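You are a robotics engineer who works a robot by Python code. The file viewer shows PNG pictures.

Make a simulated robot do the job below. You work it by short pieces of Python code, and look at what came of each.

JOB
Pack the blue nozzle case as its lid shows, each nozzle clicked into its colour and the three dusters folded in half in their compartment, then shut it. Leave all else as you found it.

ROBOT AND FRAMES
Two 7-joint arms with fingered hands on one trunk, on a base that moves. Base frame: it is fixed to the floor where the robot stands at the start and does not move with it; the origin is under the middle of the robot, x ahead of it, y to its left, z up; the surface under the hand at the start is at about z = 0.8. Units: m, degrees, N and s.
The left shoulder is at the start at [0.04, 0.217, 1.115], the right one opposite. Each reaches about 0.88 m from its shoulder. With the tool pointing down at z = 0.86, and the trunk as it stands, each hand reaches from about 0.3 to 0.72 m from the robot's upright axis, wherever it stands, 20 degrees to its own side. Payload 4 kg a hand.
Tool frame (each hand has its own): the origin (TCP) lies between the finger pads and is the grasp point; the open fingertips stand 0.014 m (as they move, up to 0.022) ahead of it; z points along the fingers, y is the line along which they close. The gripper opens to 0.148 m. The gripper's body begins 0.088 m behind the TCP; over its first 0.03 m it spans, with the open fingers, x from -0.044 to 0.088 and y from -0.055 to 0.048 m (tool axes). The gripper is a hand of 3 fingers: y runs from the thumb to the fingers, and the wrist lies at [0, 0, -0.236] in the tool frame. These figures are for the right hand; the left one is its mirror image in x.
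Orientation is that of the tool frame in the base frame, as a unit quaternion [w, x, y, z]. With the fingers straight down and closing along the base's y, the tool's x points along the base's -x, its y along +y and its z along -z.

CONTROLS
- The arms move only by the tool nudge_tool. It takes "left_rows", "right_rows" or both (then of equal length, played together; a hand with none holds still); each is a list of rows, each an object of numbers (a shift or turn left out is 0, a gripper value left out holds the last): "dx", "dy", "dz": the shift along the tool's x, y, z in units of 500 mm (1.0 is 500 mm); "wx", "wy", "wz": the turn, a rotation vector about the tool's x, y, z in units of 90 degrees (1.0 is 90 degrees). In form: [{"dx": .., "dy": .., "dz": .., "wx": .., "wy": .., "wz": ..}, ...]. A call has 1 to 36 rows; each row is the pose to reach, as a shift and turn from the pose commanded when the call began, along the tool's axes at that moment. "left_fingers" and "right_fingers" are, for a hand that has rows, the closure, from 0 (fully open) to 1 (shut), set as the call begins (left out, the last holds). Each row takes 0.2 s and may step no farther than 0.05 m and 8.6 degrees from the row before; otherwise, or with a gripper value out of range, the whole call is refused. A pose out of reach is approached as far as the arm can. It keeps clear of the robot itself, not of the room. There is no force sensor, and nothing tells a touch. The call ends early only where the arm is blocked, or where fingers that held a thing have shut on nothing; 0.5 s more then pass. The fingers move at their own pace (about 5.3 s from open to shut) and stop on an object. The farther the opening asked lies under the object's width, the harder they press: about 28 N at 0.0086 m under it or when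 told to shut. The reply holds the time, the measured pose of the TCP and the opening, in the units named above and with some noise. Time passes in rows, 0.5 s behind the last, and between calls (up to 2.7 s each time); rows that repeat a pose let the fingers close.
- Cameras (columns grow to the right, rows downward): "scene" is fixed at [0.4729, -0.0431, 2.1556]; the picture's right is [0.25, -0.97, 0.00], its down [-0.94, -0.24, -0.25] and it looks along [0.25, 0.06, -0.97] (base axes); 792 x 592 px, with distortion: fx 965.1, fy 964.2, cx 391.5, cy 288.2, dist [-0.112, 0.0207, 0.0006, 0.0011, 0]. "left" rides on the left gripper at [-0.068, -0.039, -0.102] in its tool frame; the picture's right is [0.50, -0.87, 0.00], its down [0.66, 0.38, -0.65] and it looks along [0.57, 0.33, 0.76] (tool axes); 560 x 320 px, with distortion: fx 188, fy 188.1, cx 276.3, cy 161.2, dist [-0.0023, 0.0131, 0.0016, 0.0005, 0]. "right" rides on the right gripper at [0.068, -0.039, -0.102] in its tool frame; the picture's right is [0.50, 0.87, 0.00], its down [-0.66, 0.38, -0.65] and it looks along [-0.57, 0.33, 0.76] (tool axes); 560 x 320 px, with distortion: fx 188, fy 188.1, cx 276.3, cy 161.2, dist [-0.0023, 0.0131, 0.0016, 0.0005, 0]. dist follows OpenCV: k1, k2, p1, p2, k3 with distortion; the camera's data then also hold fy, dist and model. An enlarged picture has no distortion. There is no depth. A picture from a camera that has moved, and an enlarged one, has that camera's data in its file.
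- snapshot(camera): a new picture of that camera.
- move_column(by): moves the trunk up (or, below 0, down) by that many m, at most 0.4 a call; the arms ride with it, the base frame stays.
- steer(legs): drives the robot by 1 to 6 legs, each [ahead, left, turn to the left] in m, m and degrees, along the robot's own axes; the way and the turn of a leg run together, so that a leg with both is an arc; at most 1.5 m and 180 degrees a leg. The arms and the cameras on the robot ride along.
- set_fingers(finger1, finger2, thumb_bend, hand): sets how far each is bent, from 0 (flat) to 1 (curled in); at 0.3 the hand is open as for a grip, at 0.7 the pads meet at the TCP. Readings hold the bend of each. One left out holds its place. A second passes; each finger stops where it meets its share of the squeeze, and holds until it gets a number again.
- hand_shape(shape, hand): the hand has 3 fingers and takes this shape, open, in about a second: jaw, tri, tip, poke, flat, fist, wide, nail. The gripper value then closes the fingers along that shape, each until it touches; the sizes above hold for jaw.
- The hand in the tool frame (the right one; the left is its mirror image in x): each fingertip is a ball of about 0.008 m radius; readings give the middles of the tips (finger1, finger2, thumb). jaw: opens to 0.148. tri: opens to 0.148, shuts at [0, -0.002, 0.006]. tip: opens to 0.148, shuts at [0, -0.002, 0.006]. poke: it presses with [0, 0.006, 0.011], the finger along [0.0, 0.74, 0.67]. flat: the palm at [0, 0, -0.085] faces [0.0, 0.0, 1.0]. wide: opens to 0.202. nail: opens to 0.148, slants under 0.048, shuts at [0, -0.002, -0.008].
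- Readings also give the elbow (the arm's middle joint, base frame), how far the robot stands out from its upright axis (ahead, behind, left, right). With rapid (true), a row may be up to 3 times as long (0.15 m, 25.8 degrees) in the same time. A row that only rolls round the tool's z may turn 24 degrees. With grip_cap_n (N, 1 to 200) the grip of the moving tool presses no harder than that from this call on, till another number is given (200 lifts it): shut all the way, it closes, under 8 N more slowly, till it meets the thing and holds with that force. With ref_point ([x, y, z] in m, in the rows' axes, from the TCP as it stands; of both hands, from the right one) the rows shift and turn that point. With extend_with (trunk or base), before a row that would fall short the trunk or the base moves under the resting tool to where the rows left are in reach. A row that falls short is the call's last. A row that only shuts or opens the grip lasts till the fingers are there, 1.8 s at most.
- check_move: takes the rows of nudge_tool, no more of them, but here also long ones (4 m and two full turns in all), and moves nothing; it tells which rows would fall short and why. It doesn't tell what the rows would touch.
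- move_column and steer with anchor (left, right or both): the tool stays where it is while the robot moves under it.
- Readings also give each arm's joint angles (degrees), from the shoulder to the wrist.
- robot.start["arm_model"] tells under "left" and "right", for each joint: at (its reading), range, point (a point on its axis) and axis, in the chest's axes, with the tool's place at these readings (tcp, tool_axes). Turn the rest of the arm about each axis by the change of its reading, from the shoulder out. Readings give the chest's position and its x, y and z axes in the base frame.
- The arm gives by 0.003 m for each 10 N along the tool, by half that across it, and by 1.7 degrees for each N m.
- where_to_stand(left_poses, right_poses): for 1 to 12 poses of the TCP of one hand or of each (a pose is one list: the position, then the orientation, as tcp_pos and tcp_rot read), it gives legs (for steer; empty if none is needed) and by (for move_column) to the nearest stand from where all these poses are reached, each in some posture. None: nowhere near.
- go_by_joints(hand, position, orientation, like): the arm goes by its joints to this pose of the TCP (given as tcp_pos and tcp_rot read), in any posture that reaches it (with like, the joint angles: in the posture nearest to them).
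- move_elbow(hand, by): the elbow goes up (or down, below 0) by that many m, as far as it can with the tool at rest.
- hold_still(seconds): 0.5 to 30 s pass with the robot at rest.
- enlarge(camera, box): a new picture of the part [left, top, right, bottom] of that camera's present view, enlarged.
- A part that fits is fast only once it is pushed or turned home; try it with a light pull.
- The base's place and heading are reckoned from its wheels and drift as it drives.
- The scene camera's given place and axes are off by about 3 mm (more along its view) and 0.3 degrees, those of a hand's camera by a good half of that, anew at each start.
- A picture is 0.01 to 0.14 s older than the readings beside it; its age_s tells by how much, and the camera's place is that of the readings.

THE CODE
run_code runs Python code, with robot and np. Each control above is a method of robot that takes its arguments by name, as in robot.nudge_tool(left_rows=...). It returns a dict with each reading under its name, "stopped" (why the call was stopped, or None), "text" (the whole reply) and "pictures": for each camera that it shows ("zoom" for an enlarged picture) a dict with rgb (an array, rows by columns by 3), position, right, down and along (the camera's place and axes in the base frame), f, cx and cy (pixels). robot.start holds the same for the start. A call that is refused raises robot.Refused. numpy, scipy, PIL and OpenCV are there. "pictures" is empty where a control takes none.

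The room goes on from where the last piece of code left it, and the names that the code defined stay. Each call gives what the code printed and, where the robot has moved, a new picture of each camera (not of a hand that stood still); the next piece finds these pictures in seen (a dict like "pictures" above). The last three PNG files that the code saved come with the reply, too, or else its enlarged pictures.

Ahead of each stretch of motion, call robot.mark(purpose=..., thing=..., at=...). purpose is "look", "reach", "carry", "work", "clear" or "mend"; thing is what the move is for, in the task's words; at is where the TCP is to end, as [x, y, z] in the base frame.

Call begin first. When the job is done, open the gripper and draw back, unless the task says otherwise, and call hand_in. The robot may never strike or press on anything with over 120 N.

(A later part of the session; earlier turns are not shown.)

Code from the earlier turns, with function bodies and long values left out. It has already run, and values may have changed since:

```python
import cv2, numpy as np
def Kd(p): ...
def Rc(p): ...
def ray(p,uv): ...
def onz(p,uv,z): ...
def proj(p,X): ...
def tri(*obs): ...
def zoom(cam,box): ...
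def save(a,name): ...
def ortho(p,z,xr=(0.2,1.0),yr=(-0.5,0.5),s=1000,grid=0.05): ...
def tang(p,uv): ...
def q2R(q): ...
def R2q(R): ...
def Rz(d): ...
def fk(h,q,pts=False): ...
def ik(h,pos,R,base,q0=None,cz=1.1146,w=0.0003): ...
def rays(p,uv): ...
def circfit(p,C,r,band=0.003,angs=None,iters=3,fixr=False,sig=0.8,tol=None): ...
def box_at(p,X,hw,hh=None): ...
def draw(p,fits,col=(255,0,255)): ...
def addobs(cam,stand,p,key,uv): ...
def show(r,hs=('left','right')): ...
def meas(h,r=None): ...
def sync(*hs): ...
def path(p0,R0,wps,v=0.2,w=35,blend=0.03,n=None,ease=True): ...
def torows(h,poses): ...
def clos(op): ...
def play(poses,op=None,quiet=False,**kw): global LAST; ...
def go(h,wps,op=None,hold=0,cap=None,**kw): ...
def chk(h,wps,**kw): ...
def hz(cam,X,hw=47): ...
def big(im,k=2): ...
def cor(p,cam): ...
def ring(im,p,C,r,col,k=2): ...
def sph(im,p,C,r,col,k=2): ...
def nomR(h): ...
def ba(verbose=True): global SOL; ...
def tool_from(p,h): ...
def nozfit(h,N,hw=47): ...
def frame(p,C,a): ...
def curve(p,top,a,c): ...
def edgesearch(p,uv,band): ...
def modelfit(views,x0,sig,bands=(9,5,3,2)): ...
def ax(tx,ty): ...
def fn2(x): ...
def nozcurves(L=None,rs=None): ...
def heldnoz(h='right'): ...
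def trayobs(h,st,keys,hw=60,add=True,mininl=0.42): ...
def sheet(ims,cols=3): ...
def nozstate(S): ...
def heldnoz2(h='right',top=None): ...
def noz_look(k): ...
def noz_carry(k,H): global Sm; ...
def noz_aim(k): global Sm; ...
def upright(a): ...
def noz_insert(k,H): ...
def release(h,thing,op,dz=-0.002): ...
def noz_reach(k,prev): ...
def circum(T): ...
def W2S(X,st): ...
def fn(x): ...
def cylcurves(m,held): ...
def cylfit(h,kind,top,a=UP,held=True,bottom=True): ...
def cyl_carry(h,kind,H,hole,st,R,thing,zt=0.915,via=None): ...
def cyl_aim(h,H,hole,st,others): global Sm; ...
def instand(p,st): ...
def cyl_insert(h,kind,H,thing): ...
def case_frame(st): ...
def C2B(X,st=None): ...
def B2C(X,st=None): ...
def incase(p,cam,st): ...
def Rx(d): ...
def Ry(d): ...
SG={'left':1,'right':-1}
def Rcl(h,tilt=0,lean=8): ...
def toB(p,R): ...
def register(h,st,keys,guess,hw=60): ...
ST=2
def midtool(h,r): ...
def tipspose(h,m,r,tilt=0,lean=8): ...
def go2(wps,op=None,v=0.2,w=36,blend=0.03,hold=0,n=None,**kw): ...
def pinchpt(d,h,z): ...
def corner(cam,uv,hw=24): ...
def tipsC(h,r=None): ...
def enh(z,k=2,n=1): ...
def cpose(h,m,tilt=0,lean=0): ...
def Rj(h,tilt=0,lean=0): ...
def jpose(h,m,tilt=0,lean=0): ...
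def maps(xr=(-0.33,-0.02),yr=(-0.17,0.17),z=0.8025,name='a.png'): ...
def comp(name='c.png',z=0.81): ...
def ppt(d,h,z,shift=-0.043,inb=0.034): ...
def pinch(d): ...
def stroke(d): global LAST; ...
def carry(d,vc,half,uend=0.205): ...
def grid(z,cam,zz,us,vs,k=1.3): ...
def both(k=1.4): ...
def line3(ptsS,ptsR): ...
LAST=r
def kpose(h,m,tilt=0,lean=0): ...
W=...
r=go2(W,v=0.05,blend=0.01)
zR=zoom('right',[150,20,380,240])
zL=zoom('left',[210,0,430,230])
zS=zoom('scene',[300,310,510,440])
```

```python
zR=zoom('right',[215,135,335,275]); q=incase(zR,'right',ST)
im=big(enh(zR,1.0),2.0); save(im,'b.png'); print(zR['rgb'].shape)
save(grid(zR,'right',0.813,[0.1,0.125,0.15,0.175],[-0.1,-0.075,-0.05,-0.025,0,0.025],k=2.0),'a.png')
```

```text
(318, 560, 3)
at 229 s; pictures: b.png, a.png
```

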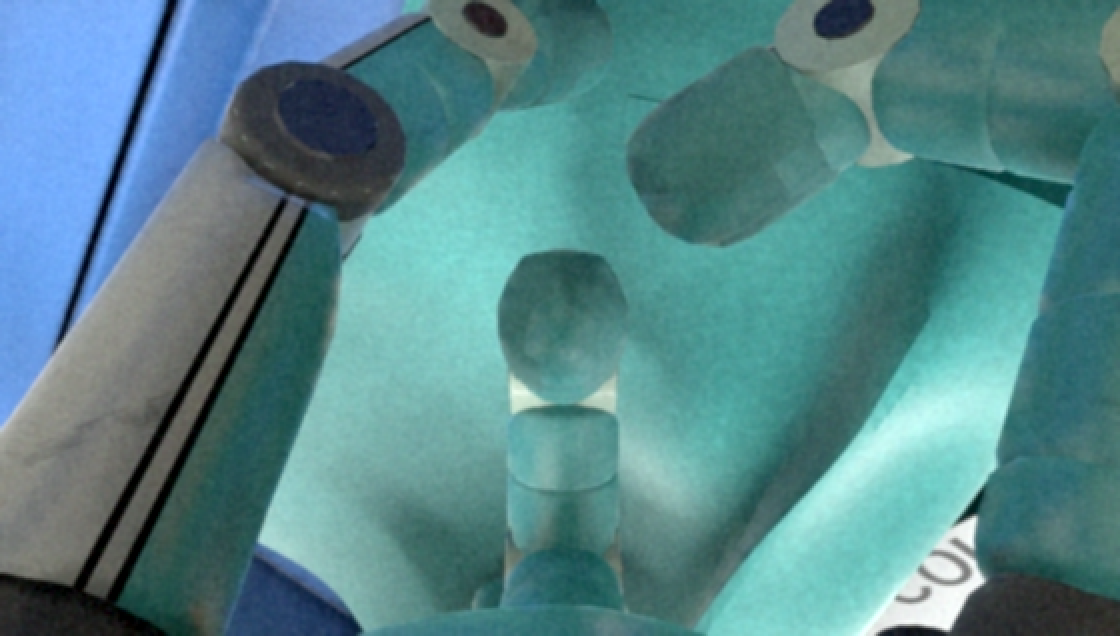

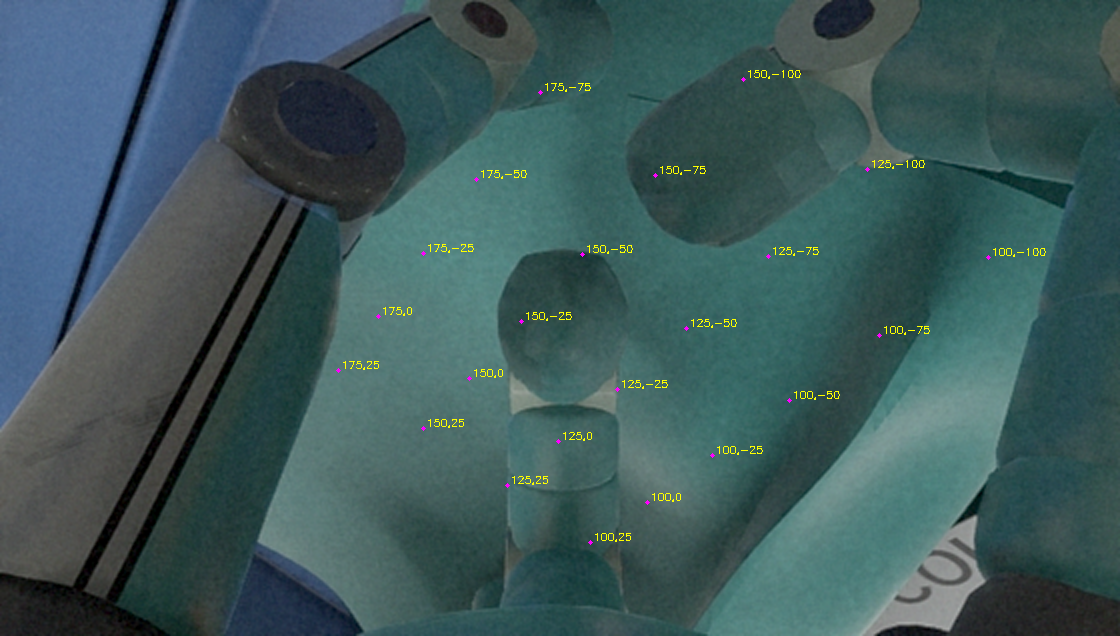

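```python
TT=np.array(LAST['right_fingertips'][2]); print(TT)
def kpose(h,m,tilt=0,lean=0):
    R=Rj(h,tilt,lean); return toB(np.array(m)-R@TT,R)
r=go('right',[kpose('right',[0.172,-0.086,0.833],19),kpose('right',[0.137,-0.063,0.833],13),kpose('right',[0.137,-0.063,0.818],13)],v=0.07,blend=0.008)
print(tipsC('right'),r['right_bend'])
r=go('right',[kpose('right',[0.162,-0.072,0.8178],17)],v=0.04)
print(tipsC('right'),r['right_bend'])
zR=zoom('right',[180,40,380,240]); zS=zoom('scene',[300,310,510,440])
save(grid(zR,'right',0.813,[0.125,0.15,0.175,0.2],[-0.1,-0.05,0],k=2.0),'b.png')
save(grid(zS,'scene',0.82,[0.075,0.1,0.125,0.15,0.2],[-0.025,0.025,0.125]),'c.png')
```

```text
[-0.0002 -0.0002  0.0064]
right t 230.7 rows 8 at [ 0.6974 -0.0608  0.8243] err mm [-1.5  0.5  0.1] deg [ 0.06 -0.03  0.08] open 0.0 q [  84.   -0.  -88.   33. -129.   89.    8.] chest z 1.1154
[[ 0.1175 -0.0796  0.8529]
 [ 0.118  -0.0458  0.8533]
 [ 0.1356 -0.0623  0.8181]] [0.78, 0.78, 0.89]
right t 232.4 rows 6 at [ 0.7253 -0.0654  0.8238] err mm [ 0.8  1.4 -0.1] deg [-0.09  0.21  0.17] open 0.0 q [  84.   -5.  -86.   19. -127.   83.    2.] chest z 1.1154
[[ 0.1426 -0.0881  0.8513]
 [ 0.1431 -0.0543  0.8516]
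 [ 0.1629 -0.0707  0.8177]] [0.78, 0.78, 0.89]
at 232 s; pictures: scene, right, b.png, c.png
```

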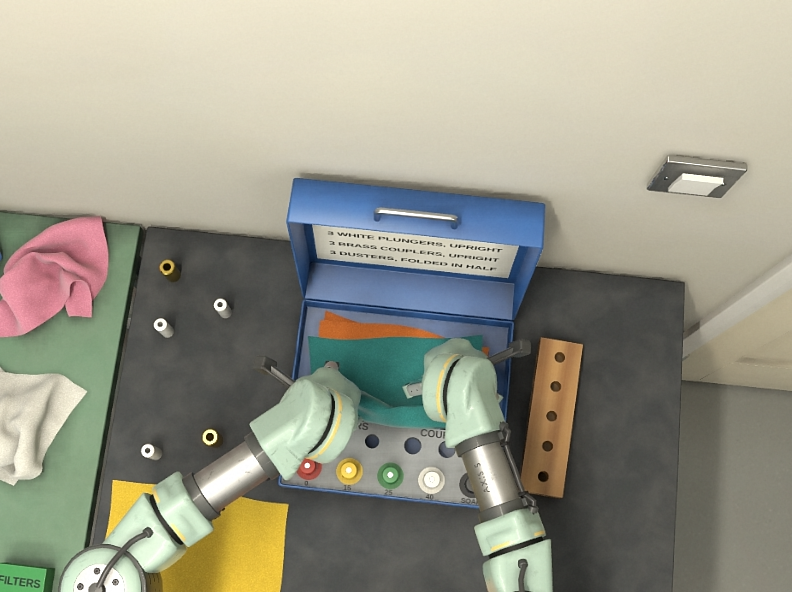

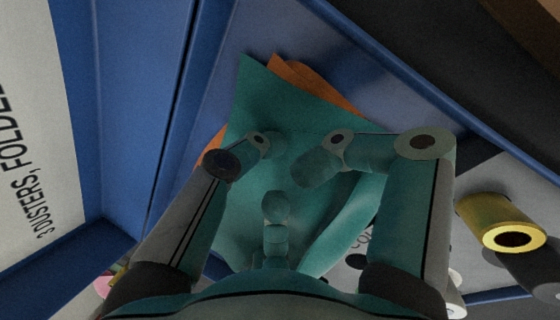

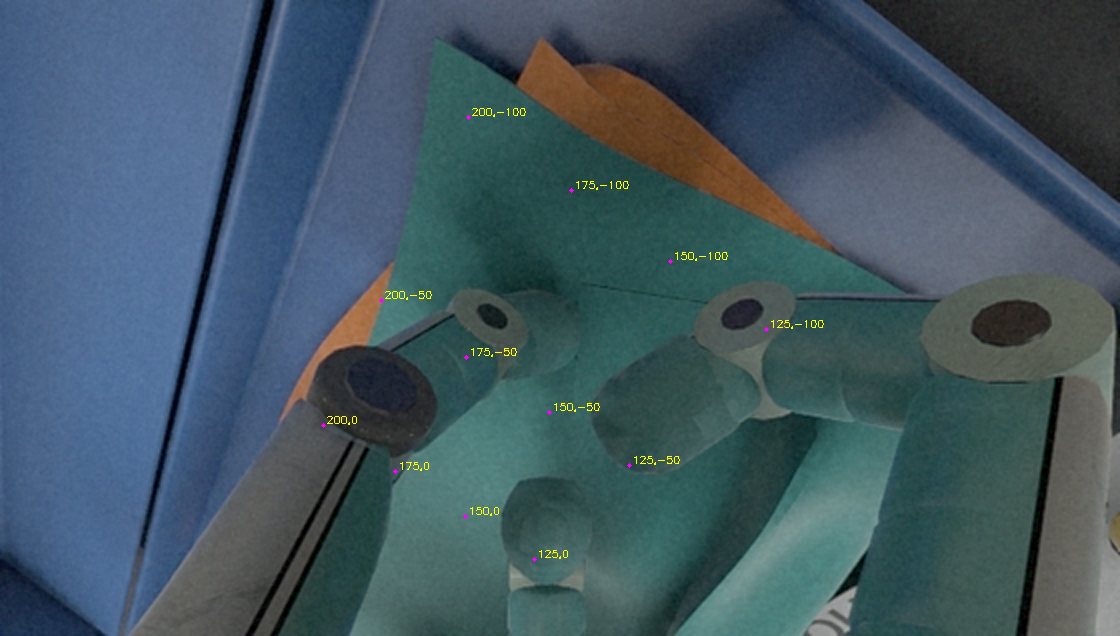

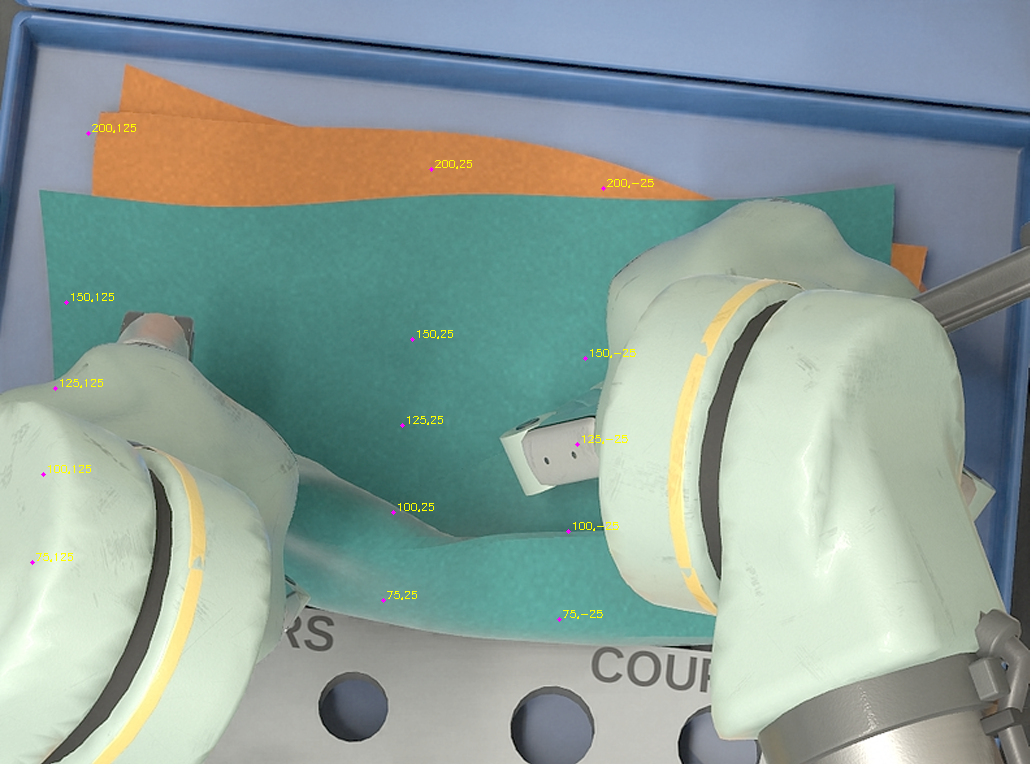

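```python
r=go('right',[kpose('right',[0.160,-0.071,0.828],17),kpose('right',[0.139,-0.064,0.828],13),kpose('right',[0.139,-0.064,0.8152],13)],v=0.06,blend=0.006)
print(tipsC('right'),r['right_bend'],r['right_fingertips'][2])
zR=zoom('right',[220,90,320,190])
save(grid(zR,'right',0.812,[0.125,0.15,0.175,0.2],[-0.1,-0.075,-0.05,0],k=2.0),'b.png')
```

```text
right t 233.9 rows 6 at [ 0.7011 -0.0617  0.8218] err mm [0.  0.3 0.4] deg [-0.03  0.05  0.07] open 0.0 q [  84.   -2.  -88.   29. -128.   88.    6.] chest z 1.1154
[[ 0.121  -0.081   0.8505]
 [ 0.1215 -0.0472  0.8508]
 [ 0.1391 -0.0637  0.8156]] [0.78, 0.78, 0.89] [-0.0002, -0.0002, 0.0064]
at 234 s; pictures: scene, right, b.png
```

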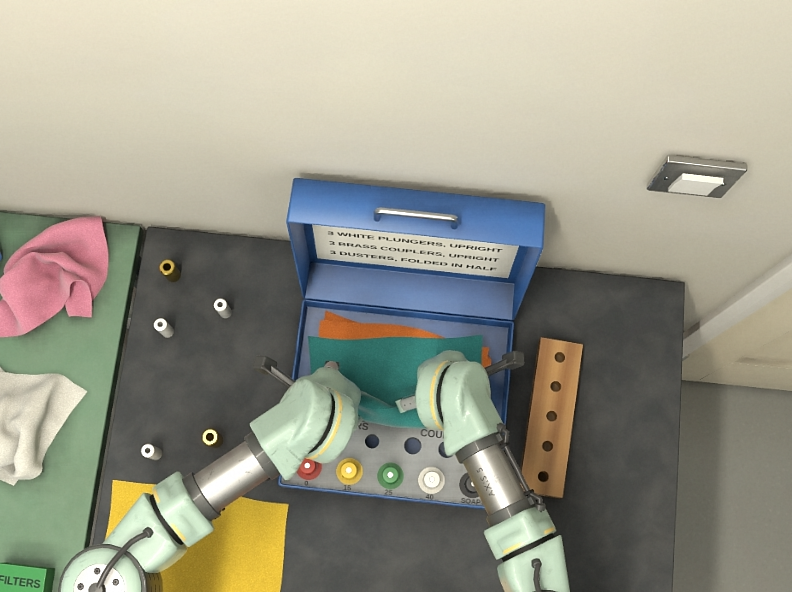

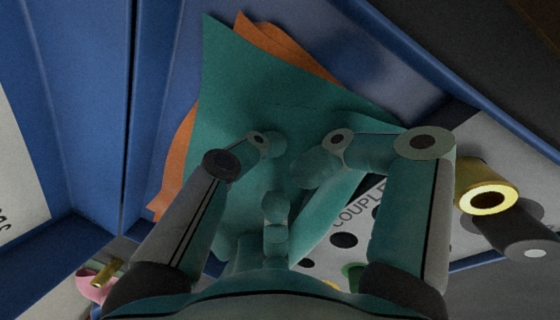

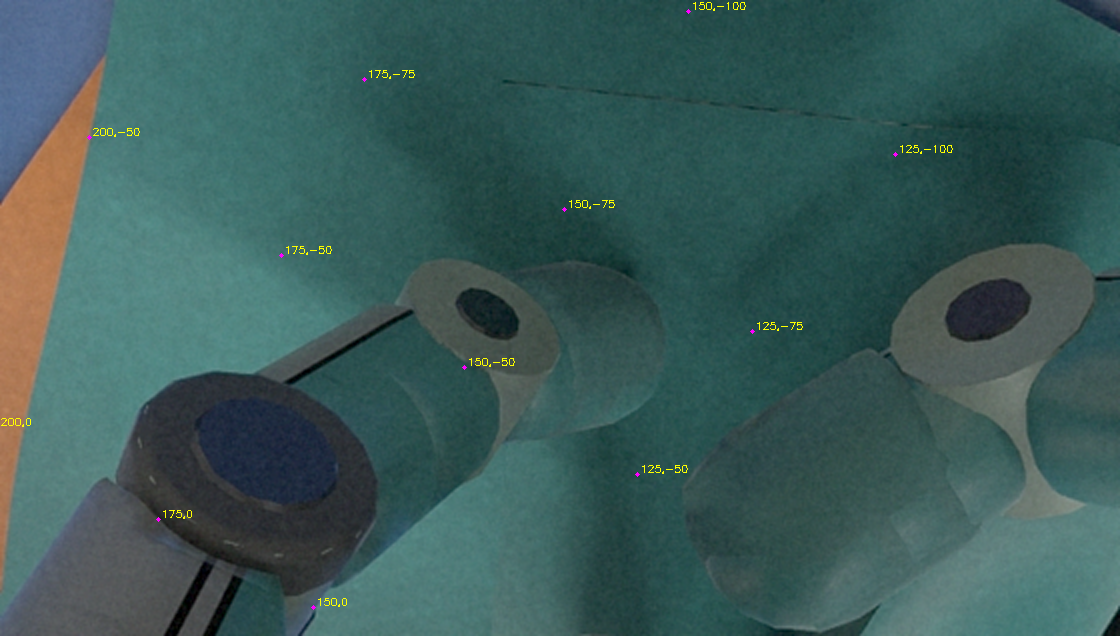

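```python
r=go('right',[kpose('right',[0.140,-0.064,0.8142],13),kpose('right',[0.159,-0.071,0.8142],16.5)],v=0.04,blend=0.002)
print(tipsC('right'),r['right_bend'],r['right_fingertips'][2])
zR=zoom('right',[180,40,380,240]); zS=zoom('scene',[300,310,510,440])
save(grid(zR,'right',0.811,[0.125,0.15,0.175,0.2],[-0.1,-0.05,0],k=2.0),'b.png')
save(grid(zS,'scene',0.82,[0.075,0.1,0.125,0.15,0.2],[-0.025,0.025,0.125]),'c.png')
```

```text
right t 236.2 rows 5 at [ 0.721  -0.0656  0.8209] err mm [-0.5  0.6  0.6] deg [-0.12 -0.06  0.16] open 0.0 q [  84.   -3.  -87.   23. -127.   84.    4.] chest z 1.1155
[[ 0.1385 -0.0876  0.8485]
 [ 0.1389 -0.0538  0.8488]
 [ 0.16   -0.071   0.8151]] [0.78, 0.78, 0.89] [0.0005, -0.0016, 0.0065]
at 236 s; pictures: scene, right, b.png, c.png
```

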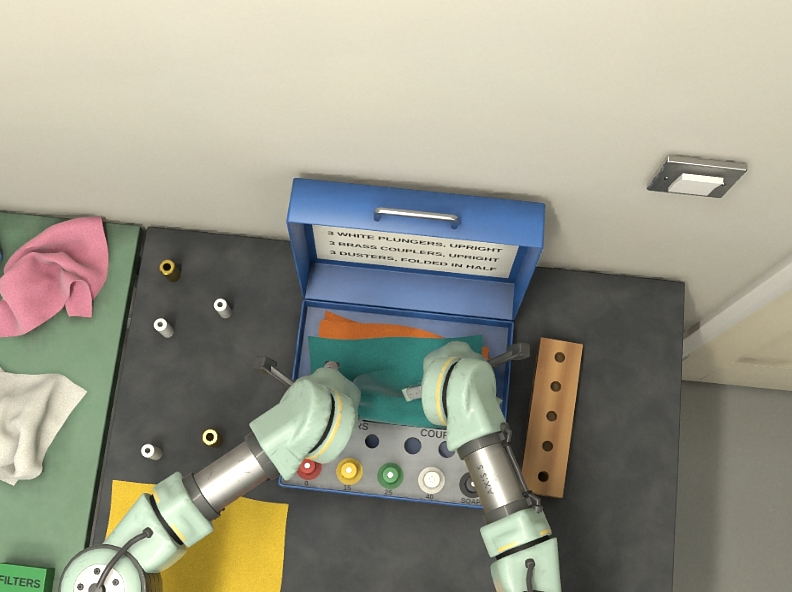

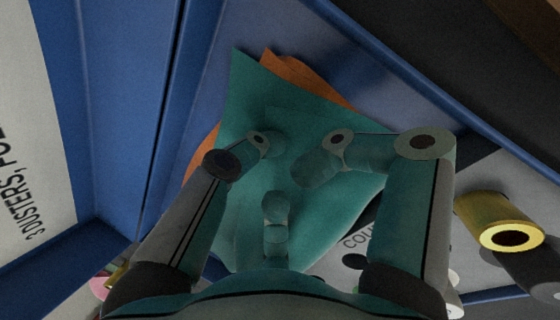

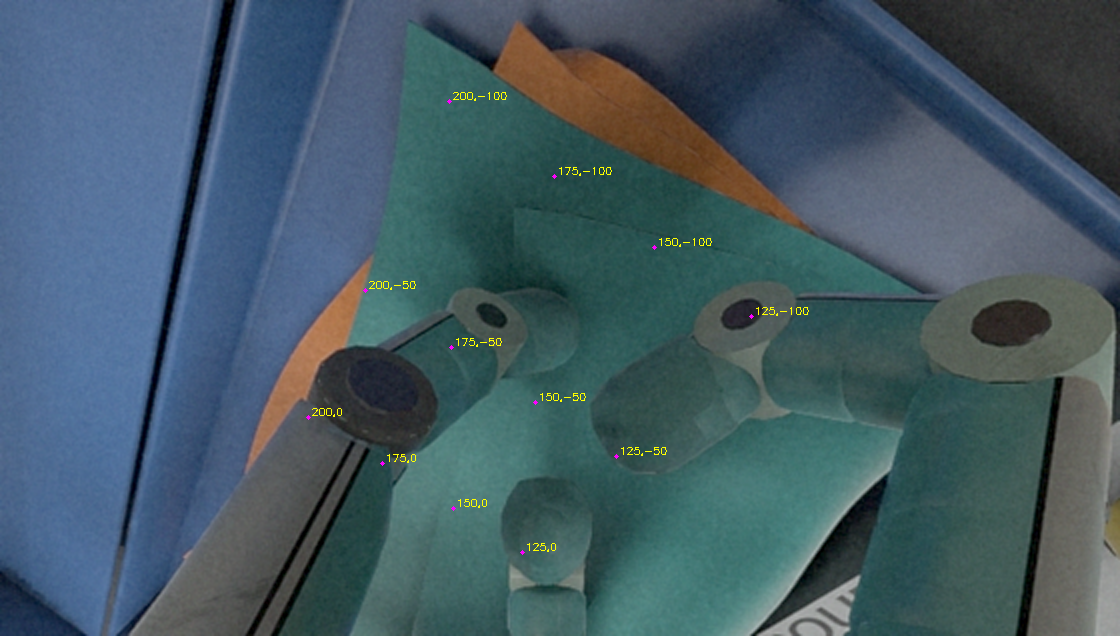

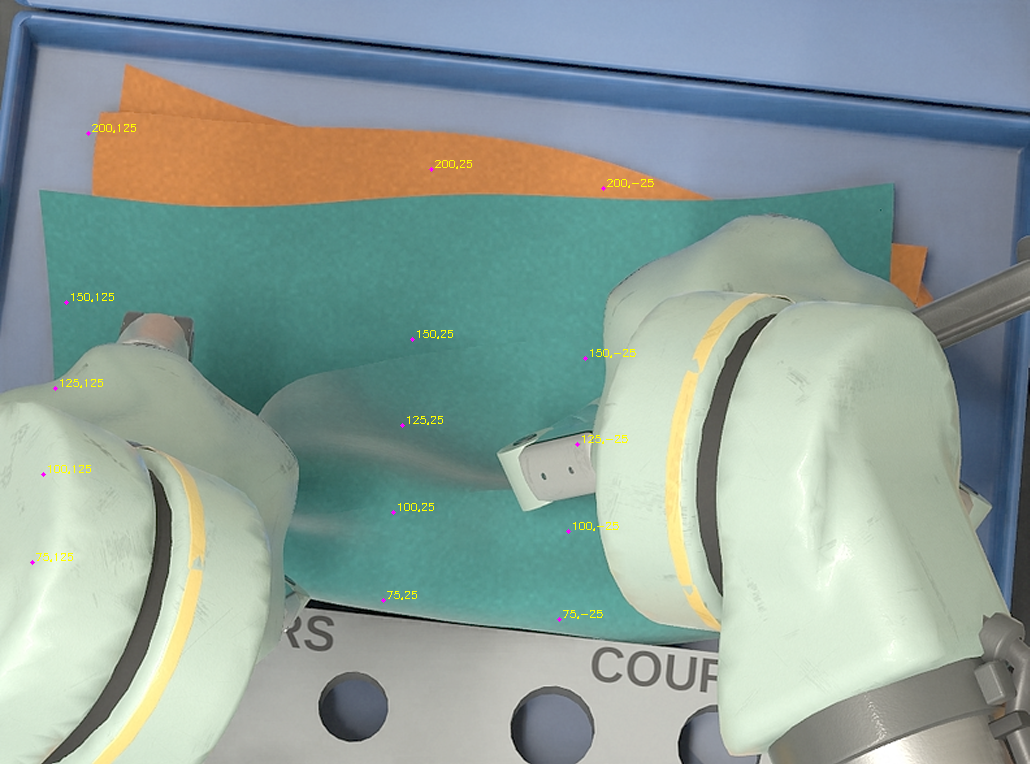

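```python
W={'left':[jpose('left',[0.115,0.094,0.860],17),jpose('left',[0.135,0.098,0.846],19)],'right':[kpose('right',[0.173,-0.076,0.8141],19.5),kpose('right',[0.185,-0.081,0.8139],22.5)]}
r=go2(W,v=0.04,blend=0.01)
for h in SG: print(h,tipsC(h),r[h+'_bend'],r[h+'_opening'])
zR=zoom('right',[150,20,380,240]); zL=zoom('left',[200,20,420,230]); zS=zoom('scene',[300,310,510,440])
save(grid(zR,'right',0.812,[0.15,0.2],[-0.1,-0.05,0],k=2.0),'b.png')
save(grid(zL,'left',0.815,[0.075,0.125,0.175],[0.125,0.075,0.025],k=2.0),'a.png')
save(grid(zS,'scene',0.82,[0.075,0.1,0.125,0.15,0.2],[-0.025,0.025,0.125]),'c.png')
```

```text
left t 238.4 rows 8 at [0.6731 0.0983 0.8509] err mm [-1.1  0.3 -0.8] deg [0.16 0.33 0.24] open 0.003 q [  85.   12.  -88.   54. -134.   89.   18.] chest z 1.1155
right t 238.4 rows 8 at [ 0.7475 -0.0721  0.821 ] err mm [-0.5  0.5  1.3] deg [0.09 0.03 0.27] open 0.0 q [  83.   -3.  -86.   22. -128.   76.    6.] chest z 1.1155
left [[0.1257 0.1079 0.8408]
 [0.1258 0.0914 0.842 ]
 [0.1403 0.0989 0.8496]] [0.67, 0.68, 0.69] 0.003
right [[ 0.1611 -0.0979  0.8465]
 [ 0.1614 -0.0641  0.847 ]
 [ 0.1842 -0.0808  0.8161]] [0.78, 0.78, 0.91] 0.0
at 238 s; pictures: scene, right, left, b.png, a.png, c.png
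```

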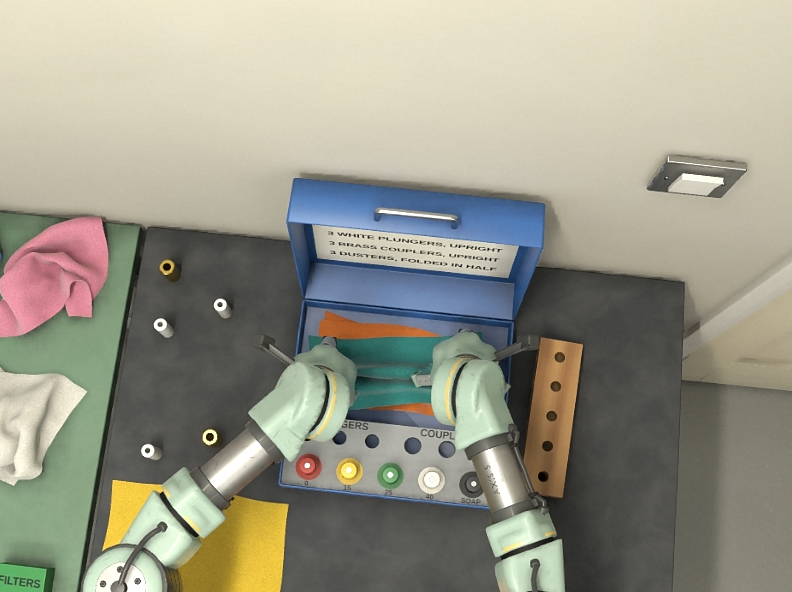

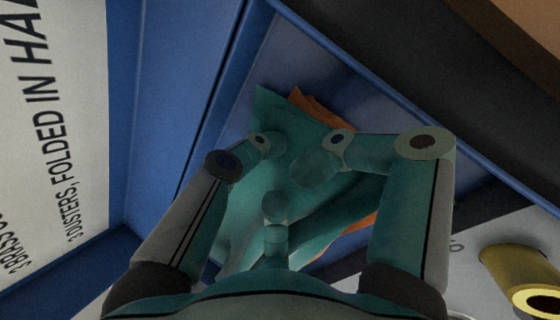

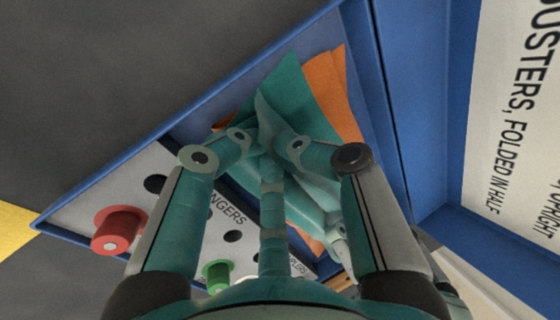

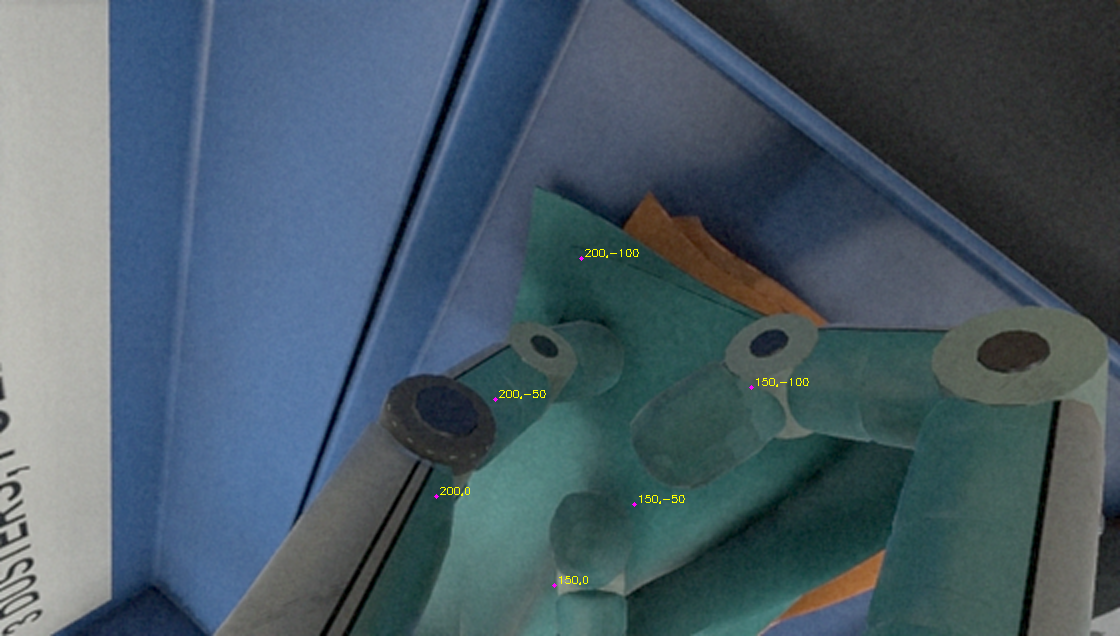

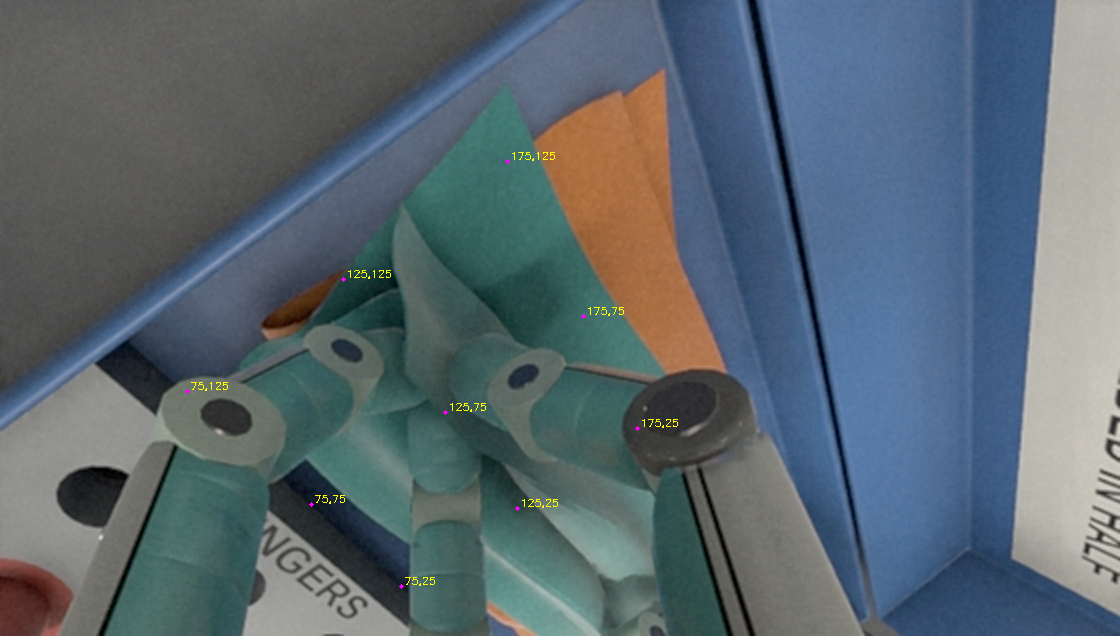

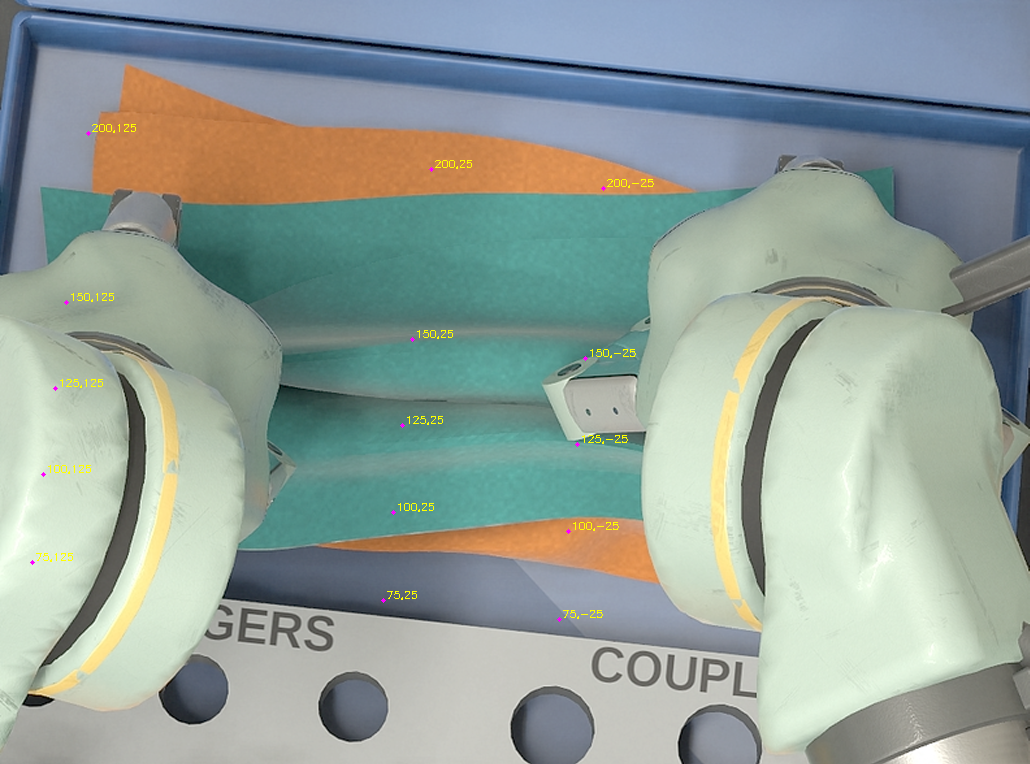

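```python
r=go('left',[jpose('left',[0.125,0.097,0.834],17)],v=0.04)
r=robot.set_fingers(thumb_bend=0.47,hand='left'); LAST=r; print(r['left_bend'],tipsC('left'))
W={'left':[jpose('left',[0.112,0.097,0.848],17),jpose('left',[0.105,0.095,0.88],16)],'right':[kpose('right',[0.183,-0.081,0.835],22.5),kpose('right',[0.14,-0.085,0.88],18)]}
r=go2(W,v=0.08,blend=0.01)
def look3(z=0.815):
    global zR,zL,zS
    zR=zoom('right',[150,10,380,240]); zL=zoom('left',[200,10,420,240]); zS=zoom('scene',[300,310,510,440])
    save(grid(zR,'right',z,[0.1,0.15,0.2],[-0.125,-0.075,-0.025],k=2.0),'b.png')
    save(grid(zL,'left',z,[0.1,0.15,0.2],[0.125,0.075,0.025],k=2.0),'a.png')
    save(grid(zS,'scene',z,[0.075,0.1,0.125,0.15,0.175,0.2],[-0.125,-0.075,-0.025,0.025,0.075,0.125]),'c.png')
look3()
```

```text
left t 239.8 rows 4 at [0.6638 0.0962 0.8389] err mm [-0.8  0.6 -0.8] deg [-0.03  0.28  0.27] open 0.003 q [  84.   12.  -88.   55. -133.   90.   18.] chest z 1.1155
[0.68, 0.69, 0.47] [[0.1192 0.1063 0.8323]
 [0.1187 0.0889 0.8315]
 [0.1729 0.0977 0.8479]]
left t 243.8 rows 8 at [0.6442 0.0909 0.8849] err mm [-1.   0.  -0.9] deg [0.37 0.47 0.23] open 0.0414 q [  90.   15.  -89.   63. -132.   96.   20.] chest z 1.1153
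right t 243.8 rows 8 at [ 0.7043 -0.0818  0.8859] err mm [-0.1  0.9 -0.1] deg [-0.04 -0.19  0.11] open 0.0 q [  89.    8.  -88.   49. -132.   92.   15.] chest z 1.1153
at 244 s; pictures: scene, right, left, b.png, a.png, c.png
```

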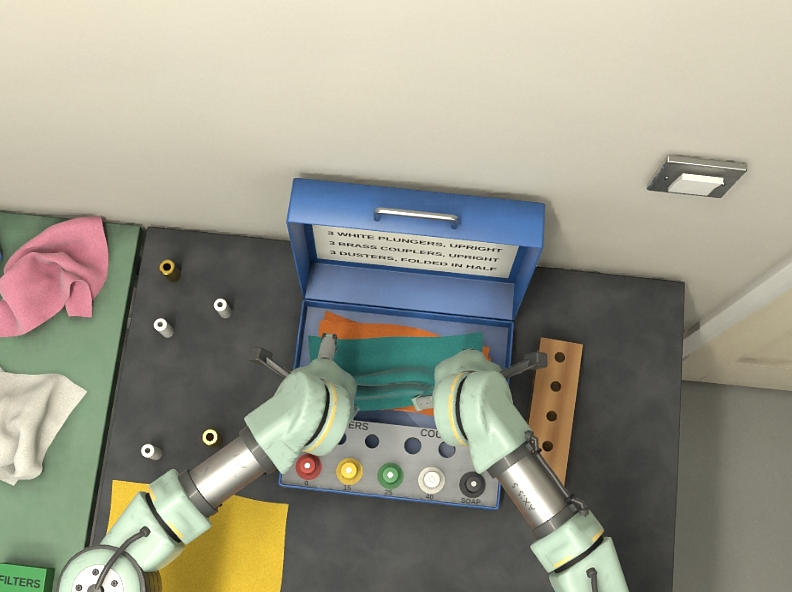

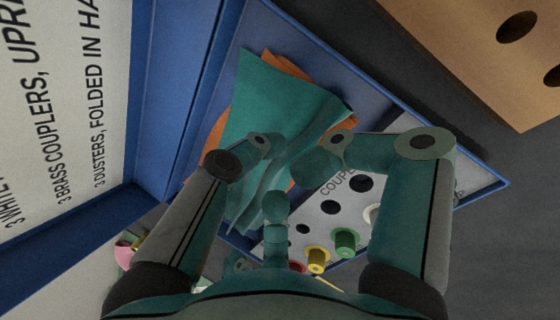

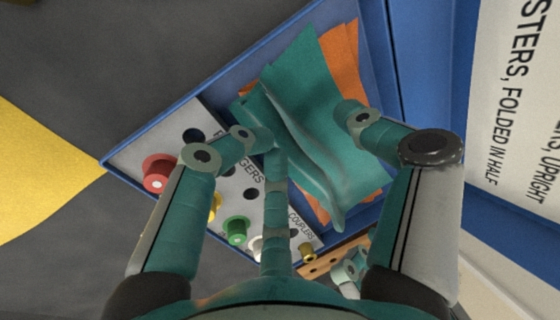

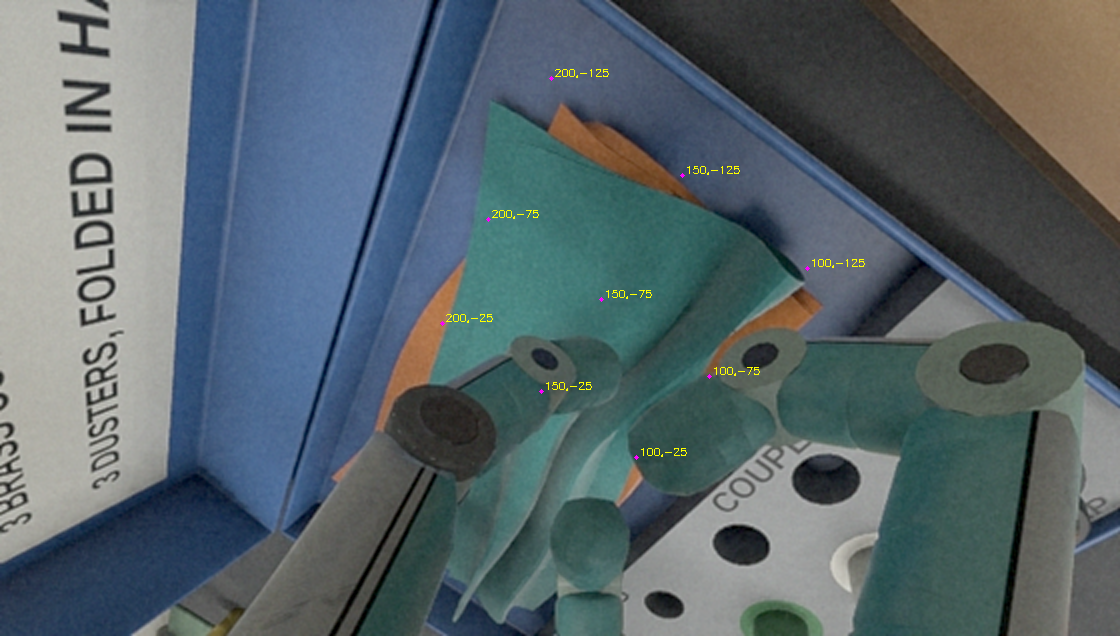

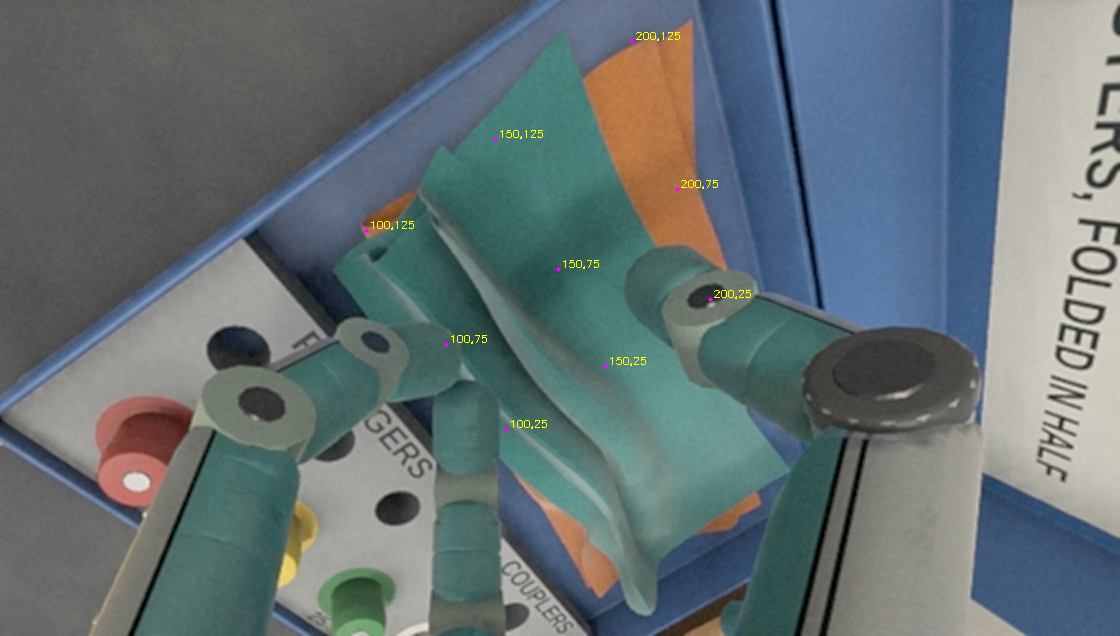

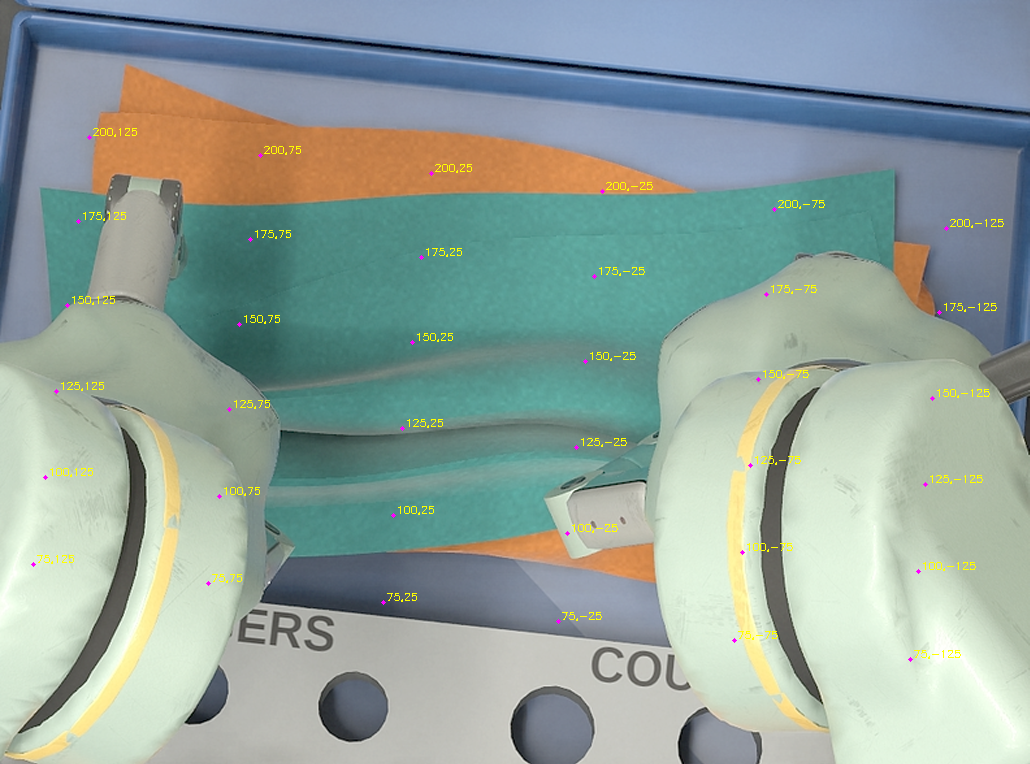

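```python
zL=zoom('left',[235,65,355,185]); qL=incase(zL,'left',ST)
a=enh(zL,2.0); 
save(a,'a.png'); save(grid(zL,'left',0.813,[0.1,0.125,0.15,0.175],[0.125,0.1,0.075,0.05,0.025],k=2.0),'b.png')
zR=zoom('right',[205,185,285,265]); qR=incase(zR,'right',ST); save(enh(zR,2.0),'c.png')
```

```text
at 244 s; pictures: a.png, b.png, c.png
```

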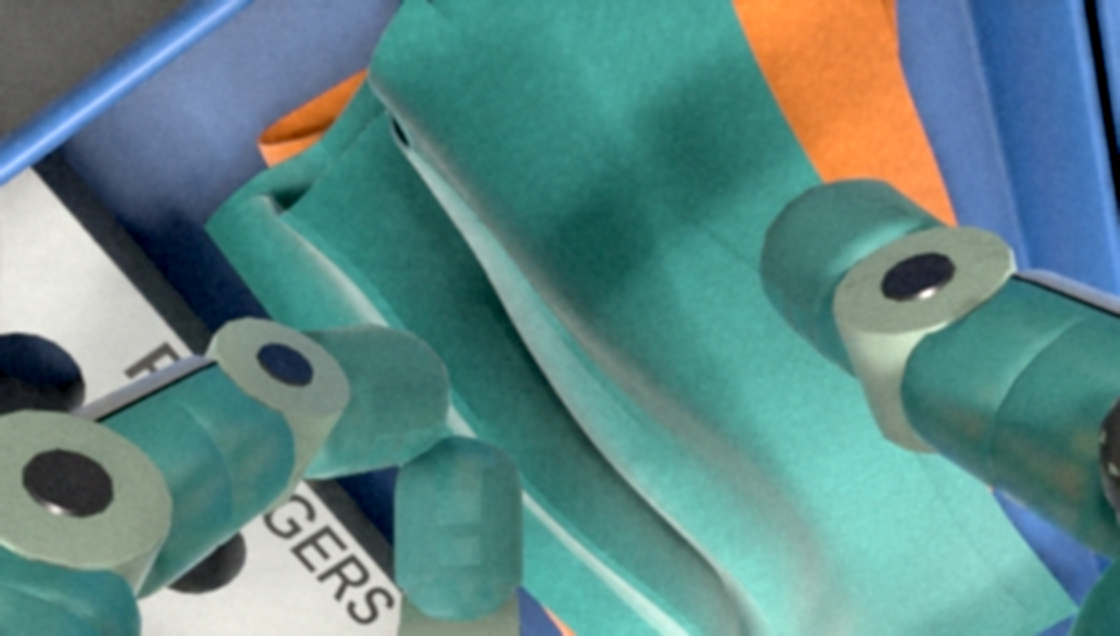

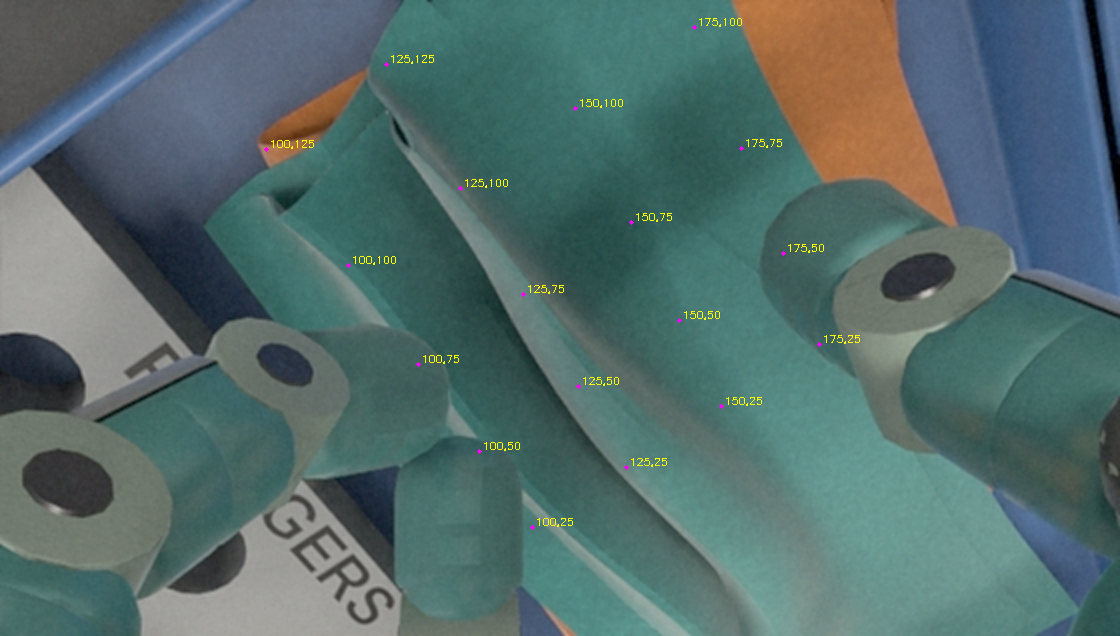

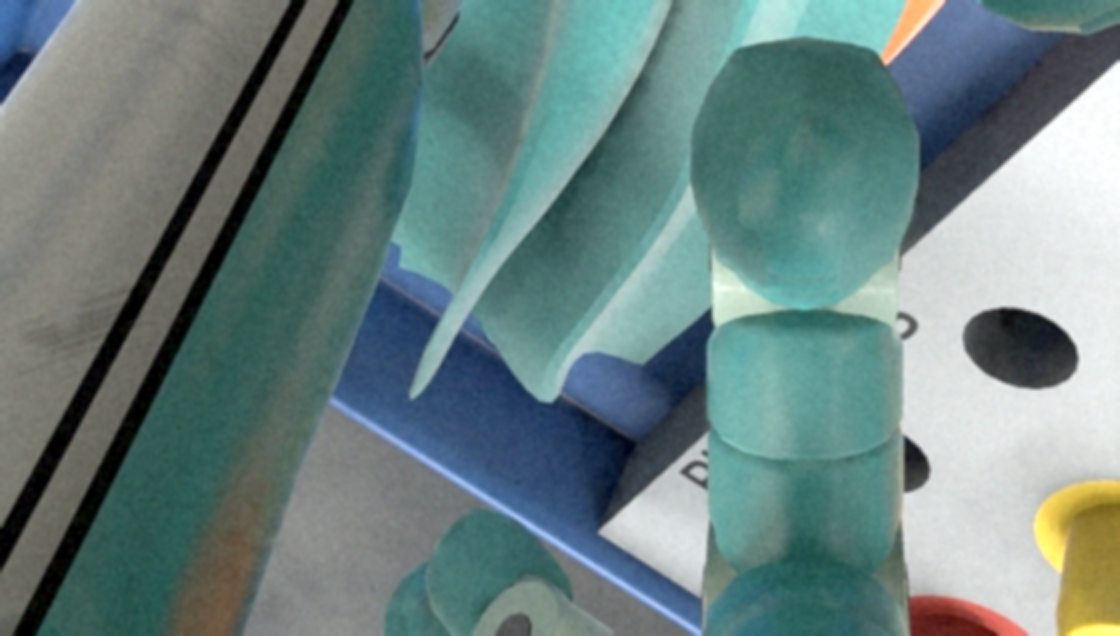

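```python
r=robot.hand_shape(shape='poke',hand='left'); LAST=r; print(r['left_fingertips'],r['left_bend'])
r=go('left',[kpose('left',[0.156,0.05,0.85],16),kpose('left',[0.156,0.05,0.8143],16)],v=0.08,blend=0.015)
print(tipsC('left'),r['left_bend'],r['left_fingertips'][2])
zL=zoom('left',[220,60,360,200]); save(grid(zL,'left',0.812,[0.125,0.15,0.175,0.2],[0.125,0.1,0.075,0.05,0.025],k=2.0),'b.png')
```

```text
[[-0.015, 0.0078, -0.028], [0.0155, 0.0087, -0.0308], [0.0005, 0.0029, 0.0051]] [0.77, 0.78, 0.9]
left t 247.5 rows 9 at [0.7031 0.052  0.8379] err mm [ 1.4 -1.2 17.5] deg [0.31 0.21 0.14] open 0.0 q [  85.   -9.  -86.   13. -127.   85.   -1.] chest z 1.1153
[[0.1384 0.0642 0.8662]
 [0.138  0.0312 0.8668]
 [0.1567 0.0485 0.8315]] [0.78, 0.78, 0.9] [0.0, 0.0004, 0.0065]
at 247 s; pictures: scene, left, b.png
```

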